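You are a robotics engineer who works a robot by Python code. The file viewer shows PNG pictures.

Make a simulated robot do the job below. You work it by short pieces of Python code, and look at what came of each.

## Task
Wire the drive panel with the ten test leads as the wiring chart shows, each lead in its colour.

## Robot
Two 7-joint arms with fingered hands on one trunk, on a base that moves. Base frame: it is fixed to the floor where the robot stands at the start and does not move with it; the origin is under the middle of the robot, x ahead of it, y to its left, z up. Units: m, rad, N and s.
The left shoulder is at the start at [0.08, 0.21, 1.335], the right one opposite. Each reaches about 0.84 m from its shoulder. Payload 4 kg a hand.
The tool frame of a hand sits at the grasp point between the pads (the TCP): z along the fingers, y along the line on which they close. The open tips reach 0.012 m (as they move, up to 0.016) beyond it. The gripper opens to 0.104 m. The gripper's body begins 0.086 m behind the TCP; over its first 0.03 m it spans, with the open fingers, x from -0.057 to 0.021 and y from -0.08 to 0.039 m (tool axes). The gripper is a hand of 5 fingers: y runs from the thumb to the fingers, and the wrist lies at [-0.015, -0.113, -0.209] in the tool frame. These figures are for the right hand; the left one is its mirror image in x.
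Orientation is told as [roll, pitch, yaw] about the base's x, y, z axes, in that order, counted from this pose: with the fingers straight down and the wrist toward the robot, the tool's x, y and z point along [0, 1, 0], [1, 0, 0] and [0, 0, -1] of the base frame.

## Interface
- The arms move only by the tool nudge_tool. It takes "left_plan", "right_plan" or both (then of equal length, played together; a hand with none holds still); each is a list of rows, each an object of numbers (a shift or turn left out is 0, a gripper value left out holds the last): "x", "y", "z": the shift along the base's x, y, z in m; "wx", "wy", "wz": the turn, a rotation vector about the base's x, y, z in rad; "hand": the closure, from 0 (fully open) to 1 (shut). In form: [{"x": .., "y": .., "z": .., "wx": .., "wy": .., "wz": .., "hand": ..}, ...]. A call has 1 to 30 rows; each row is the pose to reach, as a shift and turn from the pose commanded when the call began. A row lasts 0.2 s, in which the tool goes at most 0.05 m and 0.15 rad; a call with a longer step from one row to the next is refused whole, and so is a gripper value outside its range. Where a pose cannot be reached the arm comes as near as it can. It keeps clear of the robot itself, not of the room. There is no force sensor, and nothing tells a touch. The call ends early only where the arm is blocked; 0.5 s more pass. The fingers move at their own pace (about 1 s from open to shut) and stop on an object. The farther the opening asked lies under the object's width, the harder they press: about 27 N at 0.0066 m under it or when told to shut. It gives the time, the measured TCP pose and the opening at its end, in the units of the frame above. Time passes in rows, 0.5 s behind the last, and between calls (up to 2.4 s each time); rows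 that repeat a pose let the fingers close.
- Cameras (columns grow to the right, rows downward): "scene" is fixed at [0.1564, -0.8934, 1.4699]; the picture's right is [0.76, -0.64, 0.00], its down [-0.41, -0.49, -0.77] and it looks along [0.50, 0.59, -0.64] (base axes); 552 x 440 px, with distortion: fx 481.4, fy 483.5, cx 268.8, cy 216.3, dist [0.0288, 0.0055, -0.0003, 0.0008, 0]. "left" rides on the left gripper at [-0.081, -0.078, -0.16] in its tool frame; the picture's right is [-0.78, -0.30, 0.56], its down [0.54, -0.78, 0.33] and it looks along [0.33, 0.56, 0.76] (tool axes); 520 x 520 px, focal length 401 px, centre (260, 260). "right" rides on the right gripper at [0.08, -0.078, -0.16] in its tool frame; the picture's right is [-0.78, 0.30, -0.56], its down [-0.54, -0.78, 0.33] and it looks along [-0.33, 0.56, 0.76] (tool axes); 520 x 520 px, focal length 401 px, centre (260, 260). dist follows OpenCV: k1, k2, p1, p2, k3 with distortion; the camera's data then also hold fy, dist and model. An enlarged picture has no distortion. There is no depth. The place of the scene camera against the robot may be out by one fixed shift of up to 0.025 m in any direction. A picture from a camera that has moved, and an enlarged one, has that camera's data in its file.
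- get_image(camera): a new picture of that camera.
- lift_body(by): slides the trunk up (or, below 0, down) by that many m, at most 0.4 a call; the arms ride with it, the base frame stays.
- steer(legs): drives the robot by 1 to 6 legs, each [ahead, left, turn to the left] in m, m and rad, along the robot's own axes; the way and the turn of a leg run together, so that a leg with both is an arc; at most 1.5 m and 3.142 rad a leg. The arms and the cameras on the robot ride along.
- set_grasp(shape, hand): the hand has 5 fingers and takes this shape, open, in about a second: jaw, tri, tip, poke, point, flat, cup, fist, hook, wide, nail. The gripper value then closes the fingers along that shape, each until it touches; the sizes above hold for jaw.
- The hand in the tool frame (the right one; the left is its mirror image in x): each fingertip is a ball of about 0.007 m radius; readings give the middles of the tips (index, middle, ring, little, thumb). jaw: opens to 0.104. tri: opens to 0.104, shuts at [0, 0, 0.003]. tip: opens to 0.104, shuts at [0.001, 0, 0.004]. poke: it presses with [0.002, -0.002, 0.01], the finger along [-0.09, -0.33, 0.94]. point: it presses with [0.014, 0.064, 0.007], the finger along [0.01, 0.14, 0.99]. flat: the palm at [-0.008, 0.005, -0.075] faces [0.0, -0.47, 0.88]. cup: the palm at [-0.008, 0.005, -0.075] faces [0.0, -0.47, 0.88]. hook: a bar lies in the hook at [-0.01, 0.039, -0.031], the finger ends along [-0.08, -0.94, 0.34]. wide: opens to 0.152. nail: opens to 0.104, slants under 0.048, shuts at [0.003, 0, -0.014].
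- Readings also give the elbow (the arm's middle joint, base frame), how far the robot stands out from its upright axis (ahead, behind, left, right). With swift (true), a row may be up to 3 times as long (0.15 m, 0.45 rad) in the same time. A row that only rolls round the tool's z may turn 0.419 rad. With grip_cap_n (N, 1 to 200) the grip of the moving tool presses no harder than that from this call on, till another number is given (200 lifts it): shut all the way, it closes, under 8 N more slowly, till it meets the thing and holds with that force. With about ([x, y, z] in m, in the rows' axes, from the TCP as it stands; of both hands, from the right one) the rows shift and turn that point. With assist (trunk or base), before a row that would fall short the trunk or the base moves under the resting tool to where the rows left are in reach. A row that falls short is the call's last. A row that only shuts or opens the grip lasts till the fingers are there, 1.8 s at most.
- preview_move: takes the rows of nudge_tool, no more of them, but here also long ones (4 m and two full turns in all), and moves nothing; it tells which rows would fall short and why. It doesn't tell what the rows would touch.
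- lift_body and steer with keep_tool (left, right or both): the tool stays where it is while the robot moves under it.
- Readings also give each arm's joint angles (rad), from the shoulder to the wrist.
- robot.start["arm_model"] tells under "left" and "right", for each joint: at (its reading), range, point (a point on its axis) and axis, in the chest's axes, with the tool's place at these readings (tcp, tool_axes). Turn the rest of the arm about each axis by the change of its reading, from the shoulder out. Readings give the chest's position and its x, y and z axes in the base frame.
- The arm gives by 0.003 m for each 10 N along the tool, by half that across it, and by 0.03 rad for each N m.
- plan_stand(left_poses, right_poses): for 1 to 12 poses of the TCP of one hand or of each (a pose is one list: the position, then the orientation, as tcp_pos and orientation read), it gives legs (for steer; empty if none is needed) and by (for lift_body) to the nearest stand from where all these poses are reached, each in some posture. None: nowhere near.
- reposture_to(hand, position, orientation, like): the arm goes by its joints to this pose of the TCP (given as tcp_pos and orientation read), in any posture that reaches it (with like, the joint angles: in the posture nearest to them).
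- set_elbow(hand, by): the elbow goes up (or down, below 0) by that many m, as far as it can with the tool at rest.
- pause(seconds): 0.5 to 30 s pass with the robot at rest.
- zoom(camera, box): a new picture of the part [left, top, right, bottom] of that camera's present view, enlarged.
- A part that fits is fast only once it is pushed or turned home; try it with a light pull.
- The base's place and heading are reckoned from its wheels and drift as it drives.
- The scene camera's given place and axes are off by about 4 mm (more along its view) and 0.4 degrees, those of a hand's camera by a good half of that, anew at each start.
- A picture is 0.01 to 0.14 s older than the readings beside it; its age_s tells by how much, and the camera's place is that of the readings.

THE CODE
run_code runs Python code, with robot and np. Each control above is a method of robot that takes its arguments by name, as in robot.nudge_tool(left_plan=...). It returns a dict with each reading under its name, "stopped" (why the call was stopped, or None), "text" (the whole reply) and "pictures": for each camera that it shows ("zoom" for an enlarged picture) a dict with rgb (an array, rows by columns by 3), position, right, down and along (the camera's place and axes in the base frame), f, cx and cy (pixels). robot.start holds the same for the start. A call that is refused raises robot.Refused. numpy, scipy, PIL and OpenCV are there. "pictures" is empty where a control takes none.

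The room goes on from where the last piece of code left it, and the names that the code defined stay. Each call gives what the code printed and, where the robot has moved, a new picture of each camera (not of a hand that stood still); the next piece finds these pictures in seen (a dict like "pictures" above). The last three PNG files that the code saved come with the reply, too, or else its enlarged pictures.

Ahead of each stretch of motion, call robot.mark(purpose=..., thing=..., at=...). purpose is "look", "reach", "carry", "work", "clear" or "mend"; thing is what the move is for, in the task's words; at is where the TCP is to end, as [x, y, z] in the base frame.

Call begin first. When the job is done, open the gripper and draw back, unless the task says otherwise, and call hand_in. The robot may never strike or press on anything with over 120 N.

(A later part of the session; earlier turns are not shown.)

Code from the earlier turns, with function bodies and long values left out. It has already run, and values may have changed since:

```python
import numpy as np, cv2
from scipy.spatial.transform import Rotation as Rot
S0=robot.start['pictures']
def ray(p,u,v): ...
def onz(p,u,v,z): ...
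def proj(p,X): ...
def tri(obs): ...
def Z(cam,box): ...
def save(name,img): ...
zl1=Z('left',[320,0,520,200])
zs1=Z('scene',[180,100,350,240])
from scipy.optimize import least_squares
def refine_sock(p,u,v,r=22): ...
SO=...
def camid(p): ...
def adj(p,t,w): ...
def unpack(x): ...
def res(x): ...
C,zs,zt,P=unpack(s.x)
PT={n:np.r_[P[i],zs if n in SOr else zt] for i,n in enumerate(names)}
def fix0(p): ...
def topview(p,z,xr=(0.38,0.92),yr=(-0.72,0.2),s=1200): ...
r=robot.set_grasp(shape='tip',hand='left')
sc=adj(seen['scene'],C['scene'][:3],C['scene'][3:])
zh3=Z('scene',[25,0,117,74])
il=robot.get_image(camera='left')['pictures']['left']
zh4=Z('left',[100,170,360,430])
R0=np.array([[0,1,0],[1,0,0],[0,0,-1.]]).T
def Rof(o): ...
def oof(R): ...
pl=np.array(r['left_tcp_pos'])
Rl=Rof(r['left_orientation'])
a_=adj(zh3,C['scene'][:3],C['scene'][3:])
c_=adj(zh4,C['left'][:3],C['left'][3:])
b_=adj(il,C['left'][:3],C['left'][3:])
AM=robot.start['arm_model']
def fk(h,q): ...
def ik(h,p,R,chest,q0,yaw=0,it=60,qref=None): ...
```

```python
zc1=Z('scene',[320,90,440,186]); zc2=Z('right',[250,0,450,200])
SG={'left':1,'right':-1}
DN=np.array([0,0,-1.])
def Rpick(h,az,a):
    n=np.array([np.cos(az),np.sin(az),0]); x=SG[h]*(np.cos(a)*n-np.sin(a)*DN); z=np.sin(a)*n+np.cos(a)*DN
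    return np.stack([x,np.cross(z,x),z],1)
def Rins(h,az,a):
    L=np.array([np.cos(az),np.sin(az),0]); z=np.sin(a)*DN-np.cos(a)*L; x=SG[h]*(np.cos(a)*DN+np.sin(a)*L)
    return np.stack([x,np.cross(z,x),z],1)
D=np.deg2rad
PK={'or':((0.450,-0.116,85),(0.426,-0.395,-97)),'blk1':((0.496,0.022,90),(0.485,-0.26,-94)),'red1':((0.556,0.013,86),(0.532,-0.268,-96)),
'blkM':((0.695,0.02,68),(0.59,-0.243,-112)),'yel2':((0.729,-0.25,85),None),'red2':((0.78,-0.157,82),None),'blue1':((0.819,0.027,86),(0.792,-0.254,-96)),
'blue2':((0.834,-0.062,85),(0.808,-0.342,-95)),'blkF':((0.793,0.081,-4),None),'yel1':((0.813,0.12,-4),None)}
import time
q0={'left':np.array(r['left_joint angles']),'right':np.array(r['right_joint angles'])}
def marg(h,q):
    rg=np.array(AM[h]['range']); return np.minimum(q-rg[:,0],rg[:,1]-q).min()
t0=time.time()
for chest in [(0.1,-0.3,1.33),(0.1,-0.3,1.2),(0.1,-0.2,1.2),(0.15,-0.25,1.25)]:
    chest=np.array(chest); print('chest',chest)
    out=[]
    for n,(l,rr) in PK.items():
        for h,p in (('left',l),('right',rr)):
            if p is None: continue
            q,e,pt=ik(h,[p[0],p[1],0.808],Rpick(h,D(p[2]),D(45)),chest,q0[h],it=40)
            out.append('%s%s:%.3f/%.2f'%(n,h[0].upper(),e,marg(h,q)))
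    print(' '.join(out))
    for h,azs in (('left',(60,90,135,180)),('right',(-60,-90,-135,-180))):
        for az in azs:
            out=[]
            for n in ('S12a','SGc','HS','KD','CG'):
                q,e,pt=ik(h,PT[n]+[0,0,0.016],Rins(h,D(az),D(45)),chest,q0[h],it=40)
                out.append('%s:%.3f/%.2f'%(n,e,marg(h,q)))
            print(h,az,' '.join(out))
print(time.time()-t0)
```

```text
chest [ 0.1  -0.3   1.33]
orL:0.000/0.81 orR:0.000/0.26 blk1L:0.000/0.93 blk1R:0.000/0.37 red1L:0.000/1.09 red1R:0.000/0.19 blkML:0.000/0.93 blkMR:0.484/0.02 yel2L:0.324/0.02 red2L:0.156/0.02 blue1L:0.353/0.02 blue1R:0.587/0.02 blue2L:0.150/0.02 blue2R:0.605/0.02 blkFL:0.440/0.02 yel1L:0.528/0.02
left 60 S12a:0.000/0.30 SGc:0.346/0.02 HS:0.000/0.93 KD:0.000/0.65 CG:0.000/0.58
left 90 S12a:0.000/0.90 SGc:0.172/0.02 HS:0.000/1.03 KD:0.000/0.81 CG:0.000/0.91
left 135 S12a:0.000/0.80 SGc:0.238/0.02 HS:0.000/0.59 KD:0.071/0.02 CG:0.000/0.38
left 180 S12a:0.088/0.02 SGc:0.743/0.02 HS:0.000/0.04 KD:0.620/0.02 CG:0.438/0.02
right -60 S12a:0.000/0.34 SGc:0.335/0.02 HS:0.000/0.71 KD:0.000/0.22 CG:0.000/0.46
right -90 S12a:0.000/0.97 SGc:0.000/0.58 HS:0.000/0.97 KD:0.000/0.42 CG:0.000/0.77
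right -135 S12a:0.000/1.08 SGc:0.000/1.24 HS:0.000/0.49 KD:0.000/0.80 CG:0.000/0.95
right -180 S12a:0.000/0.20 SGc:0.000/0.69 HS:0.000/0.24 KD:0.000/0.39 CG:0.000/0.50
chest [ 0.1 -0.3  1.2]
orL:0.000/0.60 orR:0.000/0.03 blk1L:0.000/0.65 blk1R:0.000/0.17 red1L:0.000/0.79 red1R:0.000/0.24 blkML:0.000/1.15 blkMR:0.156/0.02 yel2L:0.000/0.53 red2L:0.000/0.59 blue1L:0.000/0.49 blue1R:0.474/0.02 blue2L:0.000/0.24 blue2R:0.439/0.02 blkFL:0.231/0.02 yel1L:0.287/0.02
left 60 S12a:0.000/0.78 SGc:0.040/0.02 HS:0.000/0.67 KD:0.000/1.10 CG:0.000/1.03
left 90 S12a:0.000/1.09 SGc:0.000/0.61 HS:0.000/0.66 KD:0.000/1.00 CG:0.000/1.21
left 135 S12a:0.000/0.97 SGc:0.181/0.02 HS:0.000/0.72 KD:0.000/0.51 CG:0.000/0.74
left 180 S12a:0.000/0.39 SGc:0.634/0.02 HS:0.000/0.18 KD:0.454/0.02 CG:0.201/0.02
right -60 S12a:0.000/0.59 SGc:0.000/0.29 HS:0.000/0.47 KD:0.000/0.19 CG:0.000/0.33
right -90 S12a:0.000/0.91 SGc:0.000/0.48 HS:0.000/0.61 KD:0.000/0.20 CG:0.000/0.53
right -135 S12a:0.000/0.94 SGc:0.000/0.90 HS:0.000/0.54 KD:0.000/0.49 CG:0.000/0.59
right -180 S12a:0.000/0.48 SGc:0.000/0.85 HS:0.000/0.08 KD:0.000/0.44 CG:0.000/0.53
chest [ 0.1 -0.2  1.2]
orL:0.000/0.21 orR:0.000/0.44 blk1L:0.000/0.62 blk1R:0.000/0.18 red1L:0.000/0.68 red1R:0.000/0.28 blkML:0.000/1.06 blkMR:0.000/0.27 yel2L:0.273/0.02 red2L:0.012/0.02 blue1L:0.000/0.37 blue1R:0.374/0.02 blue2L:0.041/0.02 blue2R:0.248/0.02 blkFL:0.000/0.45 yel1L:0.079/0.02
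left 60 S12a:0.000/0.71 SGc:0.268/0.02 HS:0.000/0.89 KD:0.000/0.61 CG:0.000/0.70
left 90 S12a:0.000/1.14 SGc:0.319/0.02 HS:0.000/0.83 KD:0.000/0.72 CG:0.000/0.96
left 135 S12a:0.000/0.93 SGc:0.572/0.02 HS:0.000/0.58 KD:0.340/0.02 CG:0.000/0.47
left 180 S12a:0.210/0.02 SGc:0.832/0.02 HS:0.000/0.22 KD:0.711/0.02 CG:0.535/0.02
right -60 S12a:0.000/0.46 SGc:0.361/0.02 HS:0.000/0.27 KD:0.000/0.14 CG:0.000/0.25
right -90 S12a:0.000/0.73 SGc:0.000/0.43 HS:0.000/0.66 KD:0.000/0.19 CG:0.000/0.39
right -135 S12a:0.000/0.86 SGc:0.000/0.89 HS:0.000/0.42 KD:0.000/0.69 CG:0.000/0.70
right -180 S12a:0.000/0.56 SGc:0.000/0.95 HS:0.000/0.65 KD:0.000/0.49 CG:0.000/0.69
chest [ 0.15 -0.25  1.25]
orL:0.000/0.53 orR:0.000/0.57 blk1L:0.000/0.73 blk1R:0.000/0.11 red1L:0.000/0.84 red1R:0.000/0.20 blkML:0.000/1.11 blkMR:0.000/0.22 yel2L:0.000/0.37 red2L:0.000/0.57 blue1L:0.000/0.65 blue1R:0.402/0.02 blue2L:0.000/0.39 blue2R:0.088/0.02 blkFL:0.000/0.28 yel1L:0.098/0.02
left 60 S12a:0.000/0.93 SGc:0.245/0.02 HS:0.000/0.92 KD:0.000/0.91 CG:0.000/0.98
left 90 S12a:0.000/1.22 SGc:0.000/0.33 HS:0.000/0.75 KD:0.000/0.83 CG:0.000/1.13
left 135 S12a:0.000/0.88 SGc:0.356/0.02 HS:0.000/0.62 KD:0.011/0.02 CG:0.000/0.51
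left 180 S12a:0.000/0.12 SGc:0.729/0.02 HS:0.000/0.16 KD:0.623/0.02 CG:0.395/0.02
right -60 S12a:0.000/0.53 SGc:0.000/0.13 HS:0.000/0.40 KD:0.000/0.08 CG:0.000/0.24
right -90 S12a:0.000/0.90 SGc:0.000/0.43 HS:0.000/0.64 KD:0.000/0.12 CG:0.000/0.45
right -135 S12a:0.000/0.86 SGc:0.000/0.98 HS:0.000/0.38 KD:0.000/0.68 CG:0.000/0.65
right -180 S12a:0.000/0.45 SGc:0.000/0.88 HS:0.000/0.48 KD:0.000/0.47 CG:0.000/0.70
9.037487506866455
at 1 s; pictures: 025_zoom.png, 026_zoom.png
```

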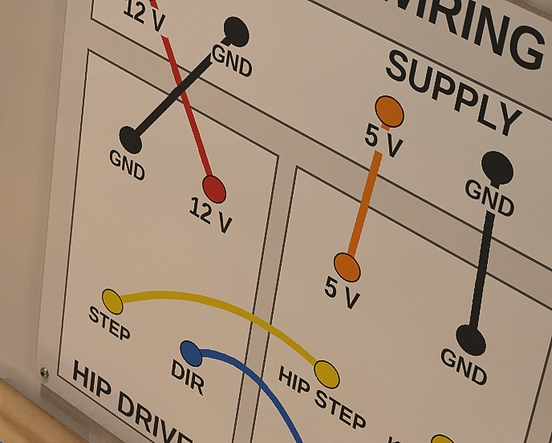

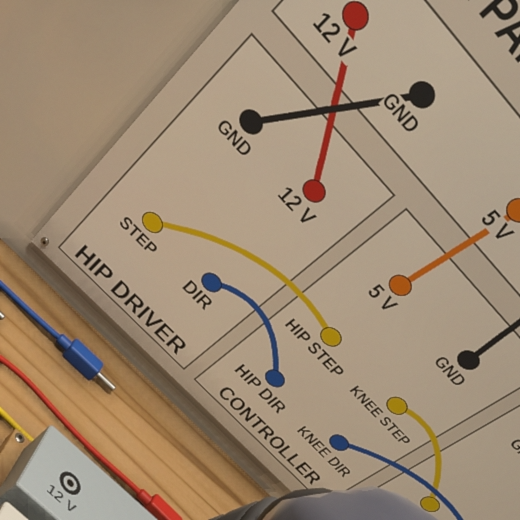

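```python
a_=fix0(zc1);b_=fix0(zc2)
W=[]
for u1,v1,u2,v2 in [(236,31,422,94),(130,139,251,121),(214,189,314,191),(112,301,152,222),(191,353,211,282),(327,374,331,336),(347,267,400,285),(471,341,468,360),(44,374,44,241)]:
    X,e=tri([(a_,u1,v1),(b_,u2,v2)]); W.append(X); print(X,np.round(e,4))
print('table rear edge',onz(fix0(zs1),176,27,0.8),onz(fix0(zs1),470,235,0.8), onz(fix0(zl1),0,272,0.8), onz(fix0(zl1),370,2,0.8))
def _rv(a,th):
    K=np.array([[0,-a[2],a[1]],[a[2],0,-a[0]],[-a[1],a[0],0]]); return np.eye(3)+np.sin(th)*K+(1-np.cos(th))*K@K
_M={h:(np.array([np.array(a)/np.linalg.norm(a) for a in AM[h]['axis']]),np.array(AM[h]['point']),np.array(AM[h]['at']),np.array(AM[h]['tcp']),Rot.from_matrix(np.array(AM[h]['tool_axes']).T).as_matrix(),np.array(AM[h]['range'])) for h in AM}
def fk(h,q):
    A,Pn,at,tcp,TA,rg=_M[h]; R=np.eye(3); t=np.zeros(3); ax=np.zeros((7,3));pt=np.zeros((7,3))
    for i in range(7):
        ax[i]=R@A[i]; pt[i]=R@Pn[i]+t
        Ri=_rv(A[i],q[i]-at[i]); t=t+R@(Pn[i]-Ri@Pn[i]); R=R@Ri
    return R@tcp+t,R@TA,ax,pt
def logR(R): return cv2.Rodrigues(R)[0].ravel()
def ik(h,p,R,chest,q0,yaw=0,it=50):
    Rz=_rv(np.array([0,0,1.]),-yaw); p=Rz@(np.array(p)-chest); R=Rz@R
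    rg=_M[h][5]; q=np.array(q0,float); mid=rg.mean(1); half=(rg[:,1]-rg[:,0])/2
    for k in range(it):
        x,Rx,ax,pt=fk(h,q)
        e=np.r_[p-x,0.3*logR(R@Rx.T)]
        J=np.r_[np.cross(ax,x-pt).T,0.3*ax.T]
        s=(q-mid)/half; w=0.02 if k<it-10 else 0.002
        A=np.r_[J,np.diag(w*4*np.abs(s)**3/half)]; b=np.r_[e,-w*np.sign(s)*s**4]
        dq=np.linalg.solve(A.T@A+(2e-4+0.05*e@e)*np.eye(7),A.T@b)
        q=np.clip(q+dq,rg[:,0]+0.02,rg[:,1]-0.02)
    x,Rx,ax,pt=fk(h,q)
    return q,np.linalg.norm(p-x)+0.3*np.linalg.norm(logR(R@Rx.T)),(Rz.T@pt.T).T+chest
for chest in [(0.1,-0.25,1.2),(0.15,-0.25,1.2),(0.15,-0.3,1.15),(0.18,-0.25,1.2),(0.18,-0.3,1.25)]:
    chest=np.array(chest); print('chest',chest)
    out=[]
    for n,(l,rr) in PK.items():
        for h,p in (('left',l),('right',rr)):
            if p is None: continue
            q,e,pt=ik(h,[p[0],p[1],0.808],Rpick(h,D(p[2]),D(45)),chest,q0[h],yaw=D(-5))
            out.append('%s%s:%.3f/%.2f'%(n,h[0].upper(),e,marg(h,q)))
    print(' '.join(out))
    for h,azs in (('left',(90,135,175)),('right',(-90,-135,-180))):
        for az in azs:
            out=[]
            for n in ('S12a','SGc','HS','KD','CG'):
                q,e,pt=ik(h,PT[n]+[0,0,0.016],Rins(h,D(az),D(45)),chest,q0[h],yaw=D(-5))
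                out.append('%s:%.3f/%.2f'%(n,e,marg(h,q)))
            print(h,az,' '.join(out))
```

```text
[ 0.8473 -0.3745  1.0453] [0.0003 0.0003]
[ 0.8519 -0.3218  0.9723] [0.0002 0.0002]
[ 0.8473 -0.3746  0.972 ] [0.0003 0.0003]
[ 0.852  -0.3217  0.8873] [0.0003 0.0003]
[ 0.8479 -0.3742  0.887 ] [0.0003 0.0003]
[ 0.8415 -0.4509  0.9191] [0.0001 0.0001]
[ 0.8412 -0.4509  0.9718] [0.0003 0.0003]
[ 0.8359 -0.5156  0.9714] [0.0002 0.0002]
[ 0.8556 -0.2807  0.823 ] [0.0002 0.0002]
table rear edge [0.8953 0.1415 0.8   ] [ 0.8652 -0.2622  0.8   ] [0.8865 0.0485 0.8   ] [ 0.8714 -0.1547  0.8   ]
chest [ 0.1  -0.25  1.2 ]
orL:0.000/0.65 orR:0.000/0.16 blk1L:0.000/0.63 blk1R:0.000/0.32 red1L:0.000/0.76 red1R:0.000/0.46 blkML:0.000/1.08 blkMR:0.000/0.18 yel2L:0.000/0.43 red2L:0.000/0.59 blue1L:0.000/0.62 blue1R:0.353/0.02 blue2L:0.000/0.35 blue2R:0.309/0.02 blkFL:0.000/0.36 yel1L:0.118/0.02
left 90 S12a:0.000/1.14 SGc:0.000/0.42 HS:0.000/0.68 KD:0.000/0.94 CG:0.000/1.21
left 135 S12a:0.000/0.92 SGc:0.150/0.02 HS:0.000/0.61 KD:0.000/0.39 CG:0.000/0.67
left 175 S12a:0.000/0.40 SGc:0.240/0.02 HS:0.000/0.27 KD:0.153/0.02 CG:0.053/0.02
right -90 S12a:0.000/0.91 SGc:0.000/0.77 HS:0.000/0.67 KD:0.000/0.38 CG:0.000/0.72
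right -135 S12a:0.000/0.96 SGc:0.000/1.00 HS:0.000/0.51 KD:0.000/0.62 CG:0.000/0.68
right -180 S12a:0.000/0.69 SGc:0.000/0.97 HS:0.000/0.23 KD:0.000/0.49 CG:0.000/0.67
chest [ 0.15 -0.25  1.2 ]
orL:0.000/0.58 orR:0.000/0.55 blk1L:0.000/0.52 blk1R:0.000/0.17 red1L:0.000/0.63 red1R:0.000/0.31 blkML:0.000/0.90 blkMR:0.000/0.44 yel2L:0.000/0.74 red2L:0.000/0.87 blue1L:0.000/0.95 blue1R:0.282/0.02 blue2L:0.000/0.76 blue2R:0.118/0.02 blkFL:0.000/0.51 yel1L:0.000/0.34
left 90 S12a:0.000/1.02 SGc:0.000/0.69 HS:0.000/0.56 KD:0.000/0.89 CG:0.000/1.15
left 135 S12a:0.000/0.86 SGc:0.113/0.02 HS:0.000/0.48 KD:0.000/0.36 CG:0.000/0.62
left 175 S12a:0.000/0.43 SGc:0.213/0.02 HS:0.000/0.12 KD:0.150/0.02 CG:0.060/0.02
right -90 S12a:0.000/0.85 SGc:0.000/0.72 HS:0.000/0.53 KD:0.000/0.21 CG:0.000/0.54
right -135 S12a:0.000/0.79 SGc:0.000/0.89 HS:0.000/0.42 KD:0.000/0.54 CG:0.000/0.54
right -180 S12a:0.000/0.60 SGc:0.000/0.80 HS:0.000/0.55 KD:0.000/0.38 CG:0.000/0.63
chest [ 0.15 -0.3   1.15]
orL:0.000/0.41 orR:0.063/0.02 blk1L:0.000/0.34 blk1R:0.000/0.17 red1L:0.000/0.46 red1R:0.000/0.31 blkML:0.000/0.79 blkMR:0.000/0.31 yel2L:0.000/0.81 red2L:0.000/0.87 blue1L:0.000/0.99 blue1R:0.284/0.02 blue2L:0.000/0.93 blue2R:0.138/0.02 blkFL:0.000/0.52 yel1L:0.000/0.31
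left 90 S12a:0.000/0.85 SGc:0.000/1.06 HS:0.000/0.36 KD:0.000/0.90 CG:0.000/0.89
left 135 S12a:0.000/0.78 SGc:0.000/0.59 HS:0.000/0.50 KD:0.000/0.42 CG:0.000/0.56
left 175 S12a:0.000/0.50 SGc:0.143/0.02 HS:0.000/0.02 KD:0.074/0.02 CG:0.000/0.24
right -90 S12a:0.000/0.84 SGc:0.000/0.70 HS:0.000/0.40 KD:0.000/0.16 CG:0.000/0.56
right -135 S12a:0.000/0.75 SGc:0.000/0.69 HS:0.000/0.37 KD:0.000/0.30 CG:0.000/0.38
right -180 S12a:0.000/0.54 SGc:0.000/0.68 HS:0.000/0.44 KD:0.000/0.23 CG:0.000/0.37
chest [ 0.18 -0.25  1.2 ]
orL:0.000/0.53 orR:0.000/0.51 blk1L:0.000/0.47 blk1R:0.000/0.08 red1L:0.000/0.56 red1R:0.000/0.21 blkML:0.000/0.81 blkMR:0.000/0.44 yel2L:0.000/0.76 red2L:0.000/0.85 blue1L:0.000/0.99 blue1R:0.151/0.02 blue2L:0.000/0.92 blue2R:0.000/0.24 blkFL:0.000/0.56 yel1L:0.000/0.42
left 90 S12a:0.000/0.92 SGc:0.000/0.80 HS:0.000/0.51 KD:0.000/0.86 CG:0.000/1.08
left 135 S12a:0.000/0.79 SGc:0.095/0.02 HS:0.000/0.40 KD:0.000/0.33 CG:0.000/0.58
left 175 S12a:0.000/0.44 SGc:0.198/0.02 HS:0.000/0.03 KD:0.152/0.02 CG:0.069/0.02
right -90 S12a:0.000/0.82 SGc:0.000/0.65 HS:0.000/0.46 KD:0.000/0.11 CG:0.000/0.44
right -135 S12a:0.000/0.70 SGc:0.000/0.81 HS:0.000/0.37 KD:0.000/0.51 CG:0.000/0.47
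right -180 S12a:0.000/0.49 SGc:0.000/0.71 HS:0.000/0.52 KD:0.000/0.33 CG:0.000/0.55
chest [ 0.18 -0.3   1.25]
orL:0.000/0.54 orR:0.000/0.52 blk1L:0.000/0.54 blk1R:0.000/0.18 red1L:0.000/0.70 red1R:0.000/0.31 blkML:0.000/0.96 blkMR:0.051/0.02 yel2L:0.000/0.80 red2L:0.000/0.91 blue1L:0.000/0.97 blue1R:0.286/0.02 blue2L:0.000/0.84 blue2R:0.197/0.02 blkFL:0.000/0.25 yel1L:0.027/0.02
left 90 S12a:0.000/0.98 SGc:0.000/0.91 HS:0.000/0.58 KD:0.000/0.92 CG:0.000/1.05
left 135 S12a:0.000/0.92 SGc:0.000/0.31 HS:0.000/0.64 KD:0.000/0.32 CG:0.000/0.59
left 175 S12a:0.000/0.41 SGc:0.156/0.02 HS:0.003/0.02 KD:0.132/0.02 CG:0.031/0.02
right -90 S12a:0.000/1.03 SGc:0.000/0.68 HS:0.000/0.61 KD:0.000/0.18 CG:0.000/0.58
right -135 S12a:0.000/0.89 SGc:0.000/0.85 HS:0.000/0.60 KD:0.000/0.56 CG:0.000/0.59
right -180 S12a:0.000/0.50 SGc:0.000/0.83 HS:0.000/0.39 KD:0.000/0.40 CG:0.000/0.65
at 1 s; pictures: none, as the robot has not moved
```

```python
poses=[]
for n,(l,rr) in PK.items(): poses.append((n,'left',[l[0],l[1],0.808],Rpick('left',D(l[2]),D(45))))
for n,az in [('SGc',85),('S12c',85),('SGb',85),('S5',85),('SGa',85),('S12a',85),('CKS',110),('CKD',115),('HS',95),('HD',150)]:
    poses.append((n,'left',PT[n]+[0,0,0.016],Rins('left',D(az),D(45))))
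for n,az in [('KG',-140),('K12',-130),('CG',-180),('C5',-185),('HG',-185),('H12',-185),('KS',-150),('KD',-130),('CHS',-185),('CHD',-185)]:
    poses.append((n,'right',PT[n]+[0,0,0.016],Rins('right',D(az),D(60))))
poses.append(('hangL','left',[0.6,-0.2,1.15],Rpick('left',D(90),0)@_rv(np.array([0,1.,0]),0)))
poses.append(('hangR','right',[0.6,-0.26,0.92],Rins('right',D(-180),D(60))))
poses.append(('hangR2','right',[0.6,-0.26,0.92],Rins('right',D(-95),D(60))))
for chest,yaw in [((0.15,-0.28,1.22),0),((0.15,-0.28,1.22),-5),((0.14,-0.26,1.2),-10),((0.15,-0.3,1.26),0),((0.12,-0.28,1.2),0),((0.12,-0.25,1.22),-10)]:
    out=[]
    for n,h,p,R in poses:
        q,e,pt=ik(h,p,R,np.array(chest),q0[h],yaw=D(yaw))
        if e>0.002 or marg(h,q)<0.4: out.append('%s%s:%.3f/%.2f(j%d)'%(n,h[0].upper(),e,marg(h,q),1+np.argmin(np.minimum(q-_M[h][5][:,0],_M[h][5][:,1]-q))))
    print(chest,yaw,' '.join(out))
```

```text
(0.15, -0.28, 1.22) 0 blkFL:0.000/0.33(j7) yel1L:0.093/0.02(j4) HDL:0.000/0.31(j6) CGR:0.000/0.37(j6) C5R:0.000/0.28(j6) HGR:0.000/0.33(j1) H12R:0.000/0.34(j6) KSR:0.000/0.31(j4) hangRR:0.000/0.30(j1)
(0.15, -0.28, 1.22) -5 blkFL:0.000/0.36(j7) yel1L:0.001/0.03(j4) HDL:0.000/0.27(j6) CGR:0.000/0.38(j6) C5R:0.000/0.34(j6) HGR:0.000/0.36(j1) H12R:0.000/0.36(j6) KSR:0.000/0.34(j4) CHSR:0.000/0.13(j6) hangRR:0.000/0.30(j1)
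(0.14, -0.26, 1.2) -10 yel1L:0.000/0.30(j7) HDL:0.000/0.24(j6) HGR:0.000/0.39(j1) KSR:0.000/0.36(j4) CHSR:0.000/0.21(j6) hangRR:0.000/0.32(j1)
(0.15, -0.3, 1.26) 0 blkFL:0.037/0.02(j4) yel1L:0.086/0.02(j4) HDL:0.000/0.38(j6) C5R:0.000/0.31(j6) HGR:0.000/0.36(j1) H12R:0.000/0.35(j6) hangRR:0.000/0.32(j1)
(0.12, -0.28, 1.2) 0 blkFL:0.000/0.24(j4) yel1L:0.118/0.02(j4) HDL:0.000/0.36(j6) HGR:0.000/0.39(j1) H12R:0.000/0.39(j1) KSR:0.000/0.31(j4) CHSR:0.000/0.17(j6) hangRR:0.000/0.38(j1)
(0.12, -0.25, 1.22) -10 blkFL:0.000/0.38(j7) yel1L:0.001/0.07(j4) HDL:0.000/0.33(j6) CHSR:0.000/0.31(j6) CHDR:0.000/0.15(j6) hangRR:0.000/0.39(j1)
at 1 s; pictures: none, as the robot has not moved
```

```python
robot.mark(purpose='reach',thing='black test lead',at=[0.65,-0.21,0.96])
r=robot.steer(legs=[[0.153,-0.25,-0.14]]); print(r['stopped'],r['robot x, y, heading'])
r=robot.lift_body(by=-0.09)
r=robot.set_grasp(shape='tip',hand='right')
print(r['text'])
```

```text
None [0.1382, -0.2642, -0.138]
t: 6.0
left_tcp_pos: [0.6578, -0.2131, 0.9588]
left_orientation: [0.002, 0.002, -0.137]
left_gripper_width: 0.1037
left_shape: tip
left_fingertips: [[-0.0014, 0.0584, 0.0025], [0.0088, -0.004, -0.0471], [0.0252, -0.0077, -0.0553], [0.0357, -0.0073, -0.062], [-0.0001, -0.0606, 0.0018]]
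left_joint angles: [-0.131, 0.408, -0.117, 1.854, -0.105, -1.63, 0.213]
left_elbow: [0.3448, -0.0933, 0.9638]
right_tcp_pos: [0.4263, -0.584, 0.9913]
right_orientation: [0.0, 0.0, -0.138]
right_gripper_width: 0.0975
right_shape: tip
right_fingertips: [[-0.0002, 0.0578, 0.002], [-0.0095, -0.0034, -0.0447], [-0.0259, -0.007, -0.0511], [-0.0375, -0.0084, -0.0559], [-0.0006, -0.0588, 0.0019]]
right_joint angles: [0.244, 0.058, 0.3, 2.464, 0.323, -1.932, -0.34]
right_elbow: [0.192, -0.4777, 0.9489]
trunk travel left (down, up): [-0.62, 0.22]
robot x, y, heading: [0.1382, -0.2642, -0.138]
stands out: [0.573, 0.27, 0.282, 0.338]
chest position: [0.142, -0.2664, 1.2466]
chest axes: [[0.9906, -0.1369, -0.0018], [0.1369, 0.9906, 0.0003], [0.0017, -0.0005, 1.0]]
at 6 s; pictures: scene, right, left
```

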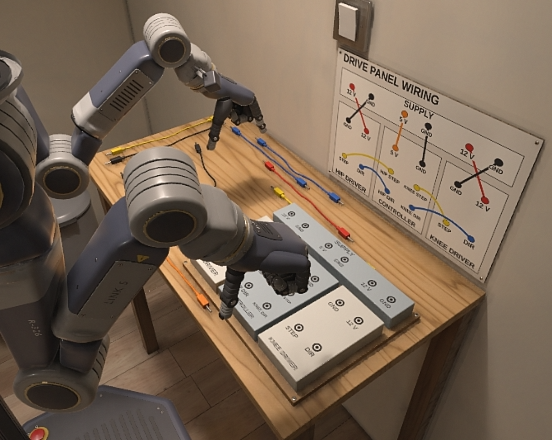

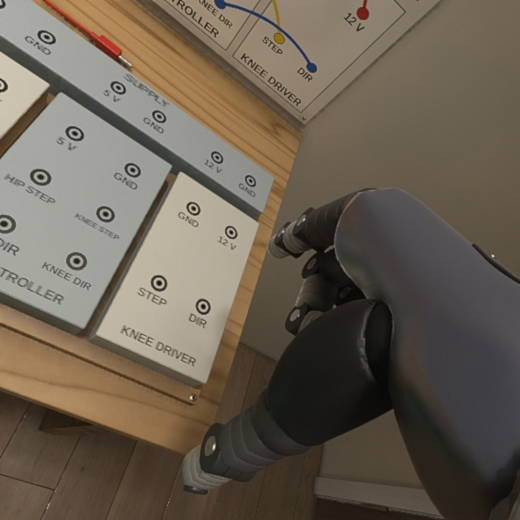

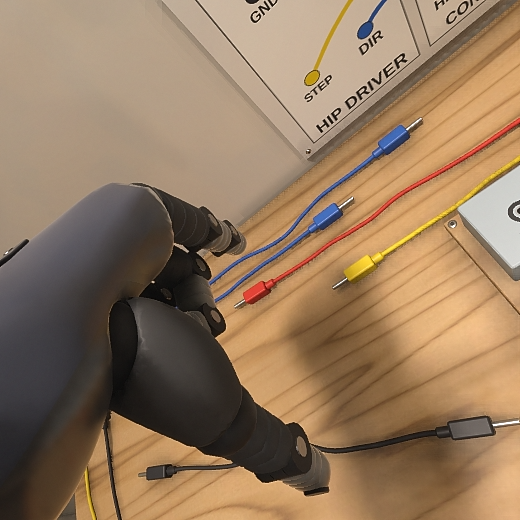

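```python
P1=dict(seen); ST=r
sc=adj(seen['scene'],C['scene'][:3],C['scene'][3:])
print(proj(sc,seen['left']['position']),proj(sc,seen['right']['position']))
zh=Z('scene',[150,40,280,150])
z1r=Z('right',[0,20,300,320])
z1l=Z('left',[220,90,520,390])
```

```text
[219.2564  86.5211] [175.3191 177.8   ]
at 9 s; pictures: 031_zoom.png, 032_zoom.png, 033_zoom.png
```

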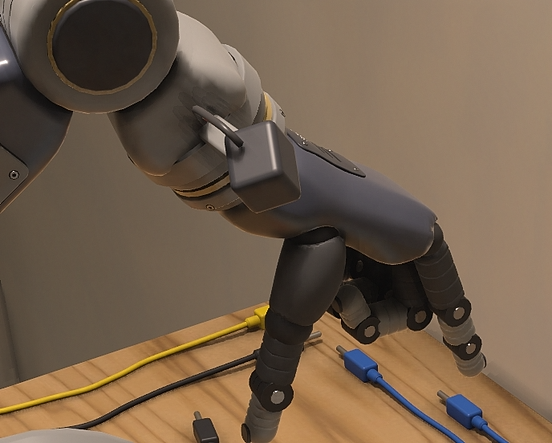

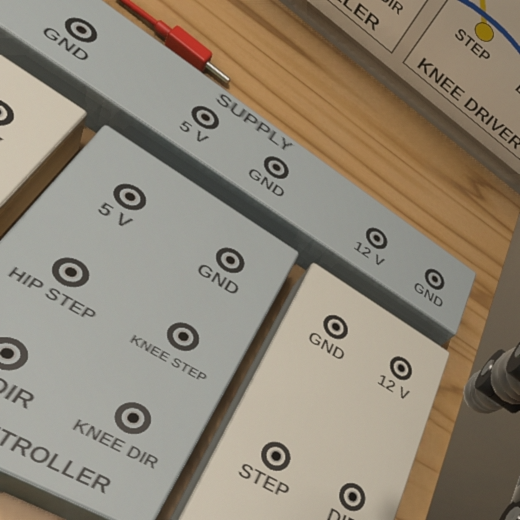

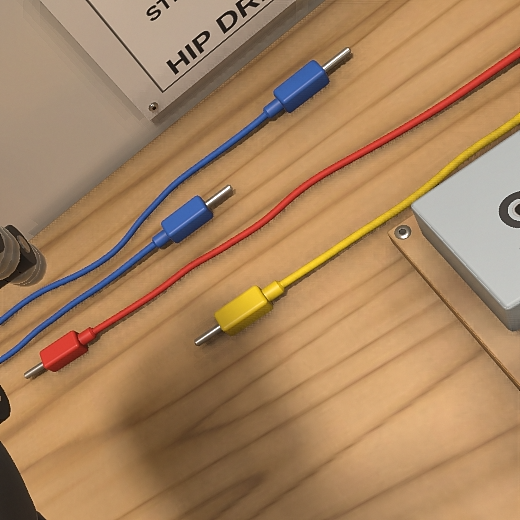

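```python
from scipy.interpolate import PchipInterpolator
from scipy.spatial.transform import RotationSpline, Slerp
UP=np.array([0,0,1.])
def pose(h,st=None):
    st=st or ST; return np.array(st[h+'_tcp_pos']),Rof(st[h+'_orientation'])
def hv(w): return float(np.clip(1-w/0.104,0,1))
HAND={'left':0.0,'right':0.0}
def path(h,wps,v=0.035,w=0.12,n=None,ease=True):
    p0,Rs=pose(h); Ps=[p0]+[np.array(x[0],float) for x in wps]; Rr=[Rs]+[x[1] for x in wps]
    G=[HAND[h]]
    for x in wps: G.append(x[2] if len(x)>2 and x[2] is not None else G[-1])
    T=[0]
    for i in range(len(wps)):
        vv=wps[i][3] if len(wps[i])>3 else v
        T.append(T[-1]+max(np.linalg.norm(Ps[i+1]-Ps[i])/vv,np.linalg.norm(logR(Rr[i+1]@Rr[i].T))/w,0.3))
    T=np.array(T); fp=PchipInterpolator(T,np.array(Ps)) ; fr=Slerp(T,Rot.from_matrix(np.array(Rr)))
    N=n or max(1,int(np.ceil(T[-1]*(1.15 if ease else 1))))
    while True:
        s=np.arange(1,N+1)/N
        if ease and N>=4:
            k=min(0.3,2.0/N); vm=1/(1-k)
            s=np.where(s<k,vm*s*s/(2*k),np.where(s>1-k,1-vm*(1-s)**2/(2*k),vm*(s-k/2)))
        t=np.clip(s*T[-1],0,T[-1]); P=fp(t); R=fr(t).as_matrix(); g=np.interp(t,T,G)
        Pa=np.r_[[p0],P];Ra=[Rs]+list(R)
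        if np.linalg.norm(np.diff(Pa,axis=0),axis=1).max()<0.049 and max(np.linalg.norm(logR(Ra[i+1]@Ra[i].T)) for i in range(N))<0.148: break
        N+=1
    return [(P[i],R[i],float(g[i])) for i in range(N)]
def rows(h,pl):
    p0,Rs=pose(h); out=[]
    for p,R,g in pl:
        d=p-p0; w=logR(R@Rs.T)
        out.append(dict(x=float(d[0]),y=float(d[1]),z=float(d[2]),wx=float(w[0]),wy=float(w[1]),wz=float(w[2]),hand=float(g)))
    return out
def plans(L=None,R=None,**k):
    pl={h:path(h,w,**k) for h,w in (('left',L),('right',R)) if w}
    while len(set(len(p) for p in pl.values()))>1:
        n=max(len(p) for p in pl.values()); k2=dict(k,n=n)
        pl={h:path(h,w,**k2) for h,w in (('left',L),('right',R)) if w}
    return pl
def preview(L=None,R=None,**k):
    pl=plans(L,R,**k); r=robot.preview_move(**{h+'_plan':rows(h,p) for h,p in pl.items()})
    print(len(list(pl.values())[0]),'rows:',r['text'][:700]); return r
def run(pl,extra={},quiet=False):
    global ST
    r=robot.nudge_tool(**{h+'_plan':rows(h,p) for h,p in pl.items()},**extra); ST=r
    for h,p in pl.items():
        HAND[h]=p[-1][2]; pp,RR=pose(h)
        if not quiet: print(h,len(p),'rows; at',pp,'err mm',np.round((pp-p[-1][0])*1000,1),'rot',np.round(logR(RR@p[-1][1].T),3),'w',r[h+'_gripper_width'],'q',r[h+'_joint angles'])
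    if r['stopped']: print('STOPPED',r['stopped'])
    return r
def move(L=None,R=None,extra={},**k): return run(plans(L,R,**k),extra)
# camera corrections: hand cameras in their own axes, scene in base axes
def camM(p): return np.stack([p['right'],p['down'],p['along']],1)
CAL={'scene':C['scene'].copy(),'left':np.zeros(6),'right':np.zeros(6)}
def cal(p,c=None):
    c=CAL[p['cam']] if c is None else c
    if p['cam']=='scene': return adj(p,c[:3],c[3:])
    M=camM(p); return adj(p,M@c[:3],M@c[3:])
def tag(p,cam):
    p=dict(p); p['cam']=cam; p['st']={k:ST[k] for k in ST if k.startswith(('left_','right_'))}
    M=camM(p); U,_,Vt=np.linalg.svd(M); M=U@Vt; p['right'],p['down'],p['along']=M.T
    return p
def full(cam): return tag(robot.get_image(camera=cam)['pictures'][cam],cam)
def zoomat(cam,X,size=0.08,F=None):
    F=F or full(cam); q=cal(F); uv=proj(q,X); d=(np.array(X)-q['position'])@q['along']
    H,Wd=F['rgb'].shape[:2]; s=max(size/d*F['f'],H/6); sw=s*Wd/H
    l=np.clip(uv[0]-sw/2,0,Wd-sw); t=np.clip(uv[1]-s/2,0,H-s)
    return tag(Z(cam,[l,t,l+sw,t+s]),cam)
for h in ('left','right'):
    pp,RR=pose(h); print(h,RR.T@(P1[h]['position']-pp)); print(RR.T@camM(P1[h]))
A_L=D(50)
c=np.array([0.695,0.02,0.807]); Rg=Rpick('left',D(68),A_L)
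wp=[(c+[0,0,0.10],Rg,hv(0.03))]
preview(L=wp)
preview(L=wp+[(c,Rg,hv(0.03))]);
```

```text
left [-0.0809 -0.0783 -0.16  ]
[[-0.7767  0.5343  0.3338]
 [-0.2962 -0.7774  0.555 ]
 [ 0.5559  0.3321  0.762 ]]
right [ 0.0818 -0.0758 -0.1589]
[[-0.776  -0.5349 -0.3342]
 [ 0.2966 -0.777   0.5552]
 [-0.5566  0.3317  0.7617]]
9 rows: every row is in reach
left fingertips at the last pose, as now bent (base frame): [[0.748, -0.001, 0.905], [0.679, -0.007, 0.945], [0.678, -0.002, 0.962], [0.678, 0.0, 0.975], [0.639, 0.044, 0.906]]
13 rows: every row is in reach
left fingertips at the last pose, as now bent (base frame): [[0.748, -0.001, 0.805], [0.679, -0.007, 0.845], [0.678, -0.002, 0.862], [0.678, 0.0, 0.875], [0.639, 0.044, 0.806]]
at 11 s; pictures: scene
```

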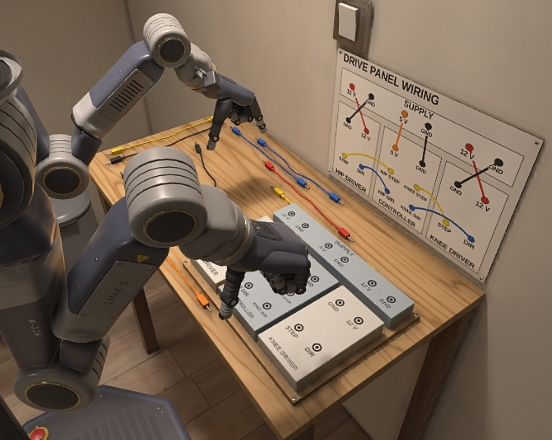

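```python
g=robot.get_image(camera='right'); print(list(g.keys())); print(g['text'][:600])
def sock_obs(F,names,guess=None,tile=130,show=None):
    """measure socket centres in enlarged tiles of the present view"""
    q=cal(F); H,Wd=F['rgb'].shape[:2]; out={}; ims=[]
    for n in names:
        X=(guess or PT)[n]
        if (X-q['position'])@q['along']<0.05: continue
        uv=proj(q,X)
        if not(12<uv[0]<Wd-12 and 12<uv[1]<H-12): continue
        z=zoomat(F['cam'],X,0.03,F); zq=cal(z)
        # rectify onto the panel plane and match a ring pattern
        s=0.00015; m=110; gx,gy=np.meshgrid(np.arange(-m,m+1)*s,np.arange(-m,m+1)*s)
        Pp=np.stack([X[0]+gx,X[1]+gy,np.full_like(gx,X[2])],-1); uvm=proj(zq,Pp).astype(np.float32)-0.5
        im=cv2.remap(cv2.cvtColor(z['rgb'],cv2.COLOR_RGB2GRAY),uvm[...,0],uvm[...,1],cv2.INTER_LINEAR,borderMode=cv2.BORDER_REPLICATE).astype(np.float32)
        k=58; tx,ty=np.meshgrid(np.arange(-k,k+1)*s,np.arange(-k,k+1)*s); rr=np.hypot(tx,ty)
        T=np.where(rr<0.0023,0,np.where(rr<0.0044,1,np.where(rr<0.0074,0,1))).astype(np.float32); T=cv2.GaussianBlur(T,(0,0),1.5)
        cc=cv2.matchTemplate(im,T,cv2.TM_CCOEFF_NORMED); _,mx,_,(i,j)=cv2.minMaxLoc(cc)
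        if mx<0.7 or min(i,j)==0 or max(i,j)==cc.shape[0]-1: continue
        di=0.5*(cc[j,i-1]-cc[j,i+1])/(cc[j,i-1]-2*cc[j,i]+cc[j,i+1]); dj=0.5*(cc[j-1,i]-cc[j+1,i])/(cc[j-1,i]-2*cc[j,i]+cc[j+1,i])
        Y=X+np.array([(i+di+k-m)*s,(j+dj+k-m)*s,0]); u,v=proj(zq,Y)
        zz={kk:vv for kk,vv in z.items() if kk!='rgb'}
        out[n]=(zz,float(u),float(v),float(mx),Y-X); ims.append(im)
    if show and ims: save(show,np.concatenate(ims[:6],1).astype(np.uint8))
    return out
SOCK=list(SO)
OBS=[]
F=full('right'); o=sock_obs(F,SOCK,show='s.png')
for n,v in o.items(): print(n,round(v[3],2),np.round(v[4]*1000,1))
OBS.append(o)
F0l=full('left'); z1l=tag(Z('left',[220,90,520,390]),'left'); z0b=zoomat('left',[0.695,0.02,0.806],0.1,F0l); z0c=zoomat('left',[0.59,-0.243,0.806],0.1,F0l)
save('b.png',z0b['rgb']);save('c.png',z0c['rgb'])
```

```text
['stopped', 'text', 'taken', 'pictures']
taken
SGa 0.97 [ 2.  -4.2  0. ]
C5 0.96 [ 2.8 -4.   0. ]
CG 0.96 [ 2.9 -3.6  0. ]
CHS 0.96 [ 3.4 -4.1  0. ]
CKS 0.96 [ 3.5 -3.6  0. ]
CKD 0.95 [ 3.9 -3.8  0. ]
S5 0.96 [ 2.  -3.7  0. ]
SGb 0.97 [ 2.1 -3.4  0. ]
S12c 0.97 [ 2.2 -2.5  0. ]
SGc 0.97 [ 2.2 -2.1  0. ]
KG 0.96 [ 3. -3.  0.]
K12 0.96 [ 3.2 -2.4  0. ]
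KS 0.95 [ 3.9 -3.2  0. ]
KD 0.95 [ 4.  -2.8  0. ]
at 18 s; pictures: s.png, b.png, c.png
```

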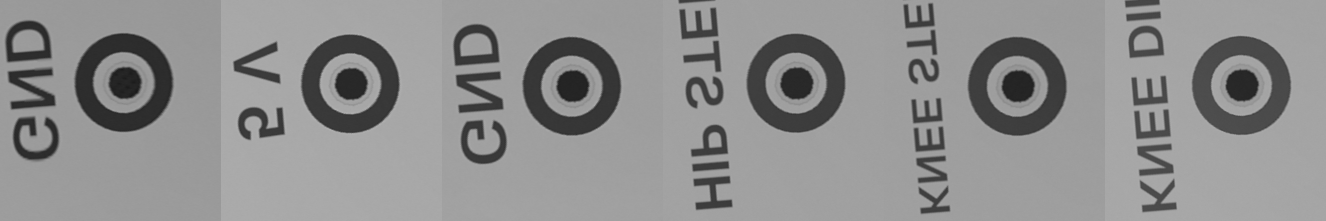

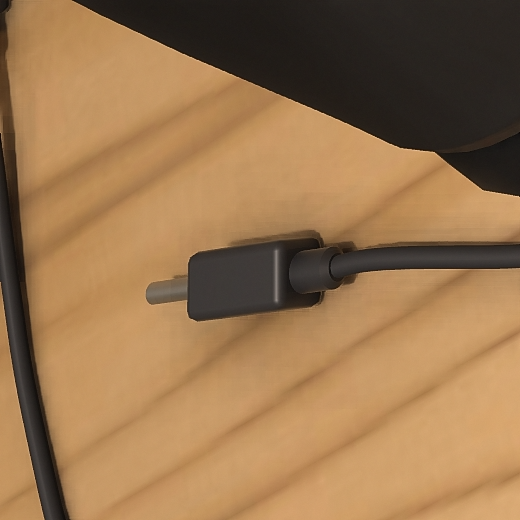

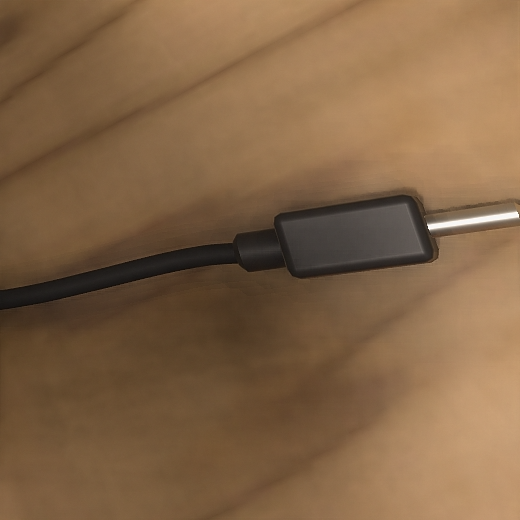

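```python
def _o(M):
    U,_,Vt=np.linalg.svd(M); return U@Vt
TC={}
for h in ('left','right'):
    pp,RR=pose(h,robot.start); TC[h]=(RR.T@(S0[h]['position']-pp),_o(RR.T@camM(S0[h])))
    print(h,TC[h])
mir=np.diag([-1,1,1.])
tl=(TC['left'][0]+mir@TC['right'][0])/2; Ml=_o(TC['left'][1]+mir@TC['right'][1]@np.diag([-1,1,1.]))
def tool_of(p):
    t,M=TC[p['cam']]; R=_o(camM(p))@M.T; return np.array(p['position'])-R@t,R
POSE={}
def pose(h,st=None):
    if st is None and h in POSE: return POSE[h]
    st=st or ST; return np.array(st[h+'_tcp_pos']),Rof(st[h+'_orientation'])
def sync():
    Fs={h:full(h) for h in ('left','right')}
    for h in Fs: POSE[h]=tool_of(Fs[h])
    return Fs
_run=run
def run(pl,extra={},quiet=False):
    global ST
    rw={h+'_plan':rows(h,p) for h,p in pl.items()}
    r=robot.nudge_tool(**rw,**extra); ST=r; POSE.clear()
    for h,p in pl.items():
        HAND[h]=p[-1][2]; pp,RR=pose(h)
        if not quiet: print(h,len(p),'rows; at',pp,'err mm',np.round((pp-p[-1][0])*1000,1),'rot',np.round(logR(RR@p[-1][1].T),3),'w',r[h+'_gripper_width'],'q',r[h+'_joint angles'])
    if r['stopped']: print('STOPPED',r['stopped'])
    return r
sync(); print(POSE['left'][0],POSE['right'][0])
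c=np.array([0.697,0.017,0.807])
robot.mark(purpose='reach',thing='black test lead, left plug',at=list(c))
r=move(L=[(c+[0,0,0.09],Rg,hv(0.03))])
print(r['left_fingertips'],r['chest position'])
Fs=sync(); print(POSE['left'][0])
z2=zoomat('left',c,0.09,Fs['left'])
```

```text
left (array([-0.0796, -0.0783, -0.1597]), array([[-0.7763,  0.5352,  0.333 ],
       [-0.2964, -0.7762,  0.5566],
       [ 0.5563,  0.3334,  0.7612]]))
right (array([ 0.0786, -0.0776, -0.1595]), array([[-0.7767, -0.5351, -0.3324],
       [ 0.2975, -0.7767,  0.5552],
       [-0.5552,  0.3323,  0.7624]]))
[ 0.6574 -0.2142  0.9589] [ 0.4285 -0.5815  0.9907]
left 9 rows; at [0.6961 0.0181 0.897 ] err mm [-0.9  1.1  0. ] rot [-0.001  0.002 -0.002] w 0.0253 q [0.197, 0.072, -0.098, 1.766, -0.478, -0.911, -0.55]
[[0.0003, 0.0215, 0.0041], [0.0092, -0.0037, -0.0482], [0.0253, -0.0068, -0.0561], [0.0357, -0.0073, -0.062], [0.0005, -0.0209, 0.003]] [0.1418, -0.266, 1.2466]
[0.6949 0.0165 0.8963]
at 25 s; pictures: scene, left, 062_zoom.png
```

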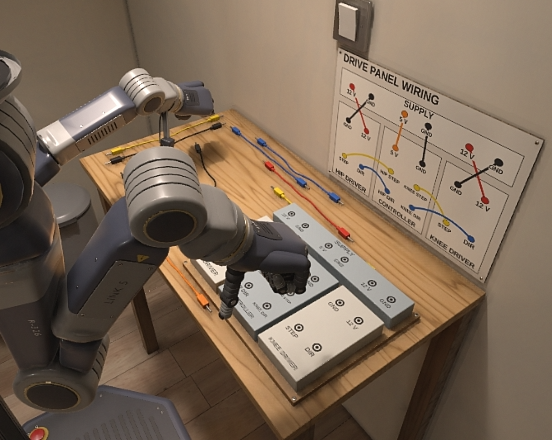

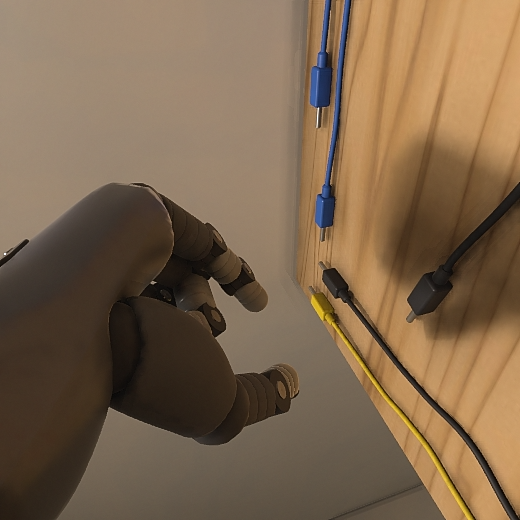

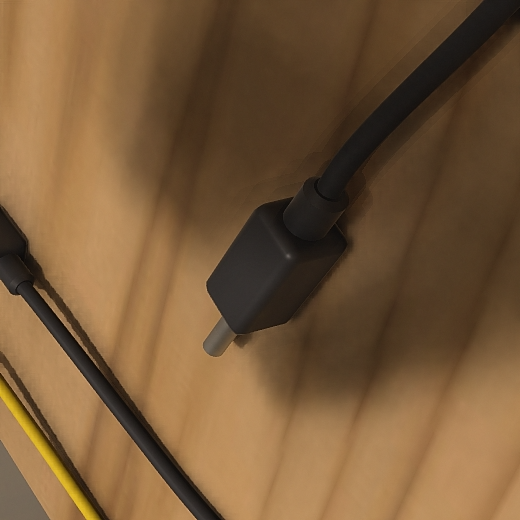

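```python
from scipy.ndimage import map_coordinates, gaussian_filter
DIM=dict(w=0.012,h=0.012,l=0.026,r=0.0013,pin=0.016,pr=0.002,boot=0.008,br=0.0035)
_sp=np.array([[np.cos(a)*np.cos(b),np.sin(a)*np.cos(b),np.sin(b)] for a in np.linspace(0,2*np.pi,12,endpoint=False) for b in (-1.1,-0.55,0,0.55,1.1)]+[[0,0,1],[0,0,-1]])
_ci=np.array([[0,np.cos(a),np.sin(a)] for a in np.linspace(0,2*np.pi,32,endpoint=False)])
def parts(d=None):
    d=d or DIM; ex=np.array([1.,0,0])  # plug frame: x to the pin, y across (pinch), z up as it lies
    b=np.concatenate([np.array([sx*(d['l']/2-d['r']),sy*(d['w']/2-d['r']),sz*(d['h']/2-d['r'])])+d['r']*_sp for sx in(1,-1) for sy in(1,-1) for sz in(1,-1)])
    t=d['l']/2+d['pin']
    p=np.concatenate([_ci*d['pr']+ex*d['l']/2,_ci*d['pr']+ex*(t-0.001),_ci*0.001+ex*t])
    o=np.concatenate([_ci*d['br']-ex*d['l']/2,_ci*d['br']-ex*(d['l']/2+d['boot']-0.0007),_ci*(d['br']-0.0008)-ex*(d['l']/2+d['boot'])])
    cb=np.concatenate([_ci*0.0024-ex*(d['l']/2+d['boot']),_ci*0.004-ex*(d['l']/2+d['boot']+0.015)])
    return [b,p,o,cb]
def outline(q,t,R,step=4,d=None):
    Ps=parts(d); Hs=[]
    for P in Ps:
        uv=proj(q,P@R.T+t).astype(np.float32); i=cv2.convexHull(uv,returnPoints=False).ravel(); Hs.append((i,uv[i]))
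    out=[]
    for k in range(3):
        i,H=Hs[k]; cen=H.mean(0); acc=0
        for a in range(len(i)):
            b=(a+1)%len(i); e=H[b]-H[a]; L=np.linalg.norm(e)
            if L<1e-6: continue
            nrm=np.array([e[1],-e[0]])/L
            if nrm@(H[a]-cen)<0: nrm=-nrm
            while acc<L:
                s=acc/L; uv=H[a]+s*e; acc+=step
                if any(cv2.pointPolygonTest(Hs[j][1],(float(uv[0]),float(uv[1])),True)>-2.5 for j in range(4) if j!=k): continue
                out.append((k,i[a],i[b],s,nrm[0],nrm[1]))
            acc-=L
    return np.array(out),Hs
def mpts(o,d=None):
    Ps=parts(d); return np.array([Ps[int(k)][int(a)]*(1-s)+Ps[int(k)][int(b)]*s for k,a,b,s,_,_ in o])
def fingers(h,st,p,R):
    """rough capsules of thumb and index in base frame"""
    ft=np.array(st[h+'_fingertips']); i,t=ft[0],ft[4]
    cp=[(i,i+[0,0.012,-0.014],0.0078),(i+[0,0.012,-0.014],np.array([-SG[h]*0.003,0.037,-0.035]),0.009),(t,t+[0,-0.014,-0.017],0.0085),(t+[0,-0.014,-0.017],np.array([0,-0.042,-0.052]),0.011),(np.array([0,-0.042,-0.052]),np.array([0,-0.027,-0.088]),0.016)]
    return [(p+R@a,p+R@b,r) for a,b,r in cp]
def occluded(q,X,caps):
    o=q['position']; m=np.zeros(len(X),bool)
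    for a,b,r in caps:
        for s in np.linspace(0,1,7):
            c=a+s*(b-a); d=X-o; L=np.linalg.norm(d,axis=1); d=d/L[:,None]; k=np.clip(d@(c-o),0,L)
            m|=np.linalg.norm(o+d*k[:,None]-c,axis=1)<r
    return m
def edges(z,q,t,R,rng,caps=None,d=None):
    if '_g' not in z: z['_g']=[gaussian_filter(np.sqrt(z['rgb'][...,c].astype(float))*16,1.0) for c in range(3)]
    pxmm=q['f']/((t-q['position'])@q['along'])/1000
    o,_=outline(q,t,R,step=max(2,0.8*pxmm),d=d)
    if len(o)==0: return None
    X=mpts(o,d)@R.T+t; uv=proj(q,X); n=o[:,4:6]; H,Wd=z['rgb'].shape[:2]
    keep=(uv[:,0]>5)&(uv[:,0]<Wd-5)&(uv[:,1]>5)&(uv[:,1]<H-5)
    if caps: keep&=~occluded(q,X,caps)
    o,uv,n=o[keep],uv[keep],n[keep]
    if len(o)==0: return None
    Rp=max(2.5,rng*pxmm); s=np.arange(-Rp,Rp+0.01,0.5); tt=np.stack([-n[:,1],n[:,0]],1); G=0
    for off in (-1.5,0,1.5):
        S=uv[:,None,:]+s[None,:,None]*n[:,None,:]+off*tt[:,None,:]-0.5
        G=G+np.stack([map_coordinates(g,[S[...,1],S[...,0]],order=1,mode='nearest') for g in z['_g']],-1)
    G=np.linalg.norm(np.gradient(G/3,axis=1),axis=-1)*2
    j=np.argmax(G*np.exp(-0.5*(s/Rp)**2)[None],1); g=G[np.arange(len(j)),j]
    w=np.clip((g-2)/8,0,1)*((j>0)&(j<len(s)-1))
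    return o,uv+s[j][:,None]*n,n,w/pxmm
def fitplug(views,t,R,free='xyzabc',prior=(0.003,0.15),rngs=(1.5,1.0,0.6,0.4,0.4),caps=None,clicks=None,fitdim=(),B=None,verbose=True):
    """views: pictures; free axes in frame B (default: the plug's first frame)"""
    t0,Rb=np.array(t,float),R.copy(); B=Rb if B is None else B; qs=[z['q'] if 'q' in z else cal(z) for z in views]
    idx=['xyzabc'.index(c) for c in free]; x=np.zeros(len(idx)+len(fitdim))
    pr=np.array([prior[0]]*3+[prior[1]]*3) if len(prior)==2 else np.array(prior)
    def un(x):
        y=np.zeros(6); y[idx]=x[:len(idx)]; d=dict(DIM)
        for k,v in zip(fitdim,x[len(idx):]): d[k]+=v
        return t0+B@y[:3],Rot.from_rotvec(B@y[3:]).as_matrix()@Rb,d,y
    xs=np.r_[np.array([1e-3]*3+[0.03]*3)[idx],[1e-3]*len(fitdim)]
    if clicks:
        def f(x):
            t,R,d,y=un(x); r=[y/pr*0.3,x[len(idx):]*1e3]
            for k,m,u,v in clicks:
                m={'tip':[d['l']/2+d['pin'],0,0],'boot':[-d['l']/2-d['boot'],0,0],'mid':[0,0,0],'base':[d['l']/2,0,0]}[m] if isinstance(m,str) else m
                r.append((proj(qs[k],t+R@np.array(m))-[u,v])/(qs[k]['f']/((t-qs[k]['position'])@qs[k]['along']))/0.0004)
            return np.concatenate(r)
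        x=least_squares(f,x,x_scale=xs).x
    E=[]
    for rng in rngs:
        t,R,d,y=un(x); E=[edges(z,q,t,R,rng,caps,d) for z,q in zip(views,qs)]
        M0=[None if e is None else mpts(e[0],d) for e in E]
        def f(x):
            t,R,d,y=un(x); r=[y/pr*0.6]
            for q,e,m in zip(qs,E,M0):
                if e is None: continue
                m=mpts(e[0],d) if fitdim else m
                r.append(((proj(q,m@R.T+t)-e[1])*e[2]).sum(1)*e[3]/0.2)
            return np.concatenate(r)
        x=least_squares(f,x,x_scale=xs,loss='cauchy',f_scale=max(1,rng*1.5),max_nfev=15).x
    t,R,d,y=un(x)
    if verbose:
        for q,e in zip(qs,E):
            if e is None: print(' no edges'); continue
            rr=((proj(q,mpts(e[0],d)@R.T+t)-e[1])*e[2]).sum(1)*e[3]; ok=e[3]>0.3*e[3].max()
            print(' edges',len(rr),'good',int((ok&(np.abs(rr)<0.2)).sum()),'med mm %.2f'%np.median(np.abs(rr[ok])) if ok.any() else '')
        print(' shift',np.round(y[:3]*1000,1),'turn',np.round(np.rad2deg(y[3:]),1),{k:round(d[k]*1000,2) for k in fitdim})
    return t,R
def over(z,t,R,marks=()):
    q=z['q'] if 'q' in z else cal(z); im=z['rgb'].copy(); o,Hs=outline(q,t,R,step=6)
    if len(o):
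        for u,v in proj(q,mpts(o)@R.T+t): cv2.circle(im,(int(u),int(v)),1,(0,255,0),-1)
    for X in marks:
        u,v=proj(q,X); cv2.drawMarker(im,(int(u),int(v)),(255,0,255),0,12,1)
    return im
def side(*ims):
    H=max(i.shape[0] for i in ims); return np.concatenate([np.pad(i,((0,H-i.shape[0]),(0,0),(0,0))) for i in ims],1)
def Rflat(az): return _rv(UP,az)
t,Rp=fitplug([z0b,z2],c,Rflat(D(68)),free='xyzc',prior=(0.01,0.3),clicks=[(0,'tip',146,293),(0,'boot',337,266),(1,'tip',212,349),(1,'boot',331,192)],fitdim=('w','h','l','pin','boot','br'))
print(t,np.rad2deg(np.arctan2(Rp[1,0],Rp[0,0])))
t3,Rp3=fitplug([z0c],[0.59,-0.243,0.806],Rflat(D(-112)),free='xyc',prior=(0.01,0.3),clicks=[(0,'tip',524,212),(0,'boot',233,252)],fitdim=('w','l','boot','br','pr'))
save('a.png',side(over(z0b,t,Rp),over(z2,t,Rp),over(z0c,t3,Rp3)))
```

```text
edges 118 good 100 med mm 0.06
 edges 108 good 60 med mm 0.06
 shift [ 2.5  1.5 -1.7] turn [0.  0.  0.6] {'w': np.float64(11.8), 'h': np.float64(12.83), 'l': np.float64(29.04), 'pin': np.float64(17.28), 'boot': np.float64(10.36), 'br': np.float64(3.2)}
[0.6965 0.0199 0.8053] 68.60572404255366
 edges 147 good 83 med mm 0.17
 shift [1.8 4.5 0. ] turn [0.  0.  2.5] {'w': np.float64(11.68), 'l': np.float64(25.71), 'boot': np.float64(9.25), 'br': np.float64(3.63), 'pr': np.float64(1.64)}
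at 25 s; pictures: a.png
```

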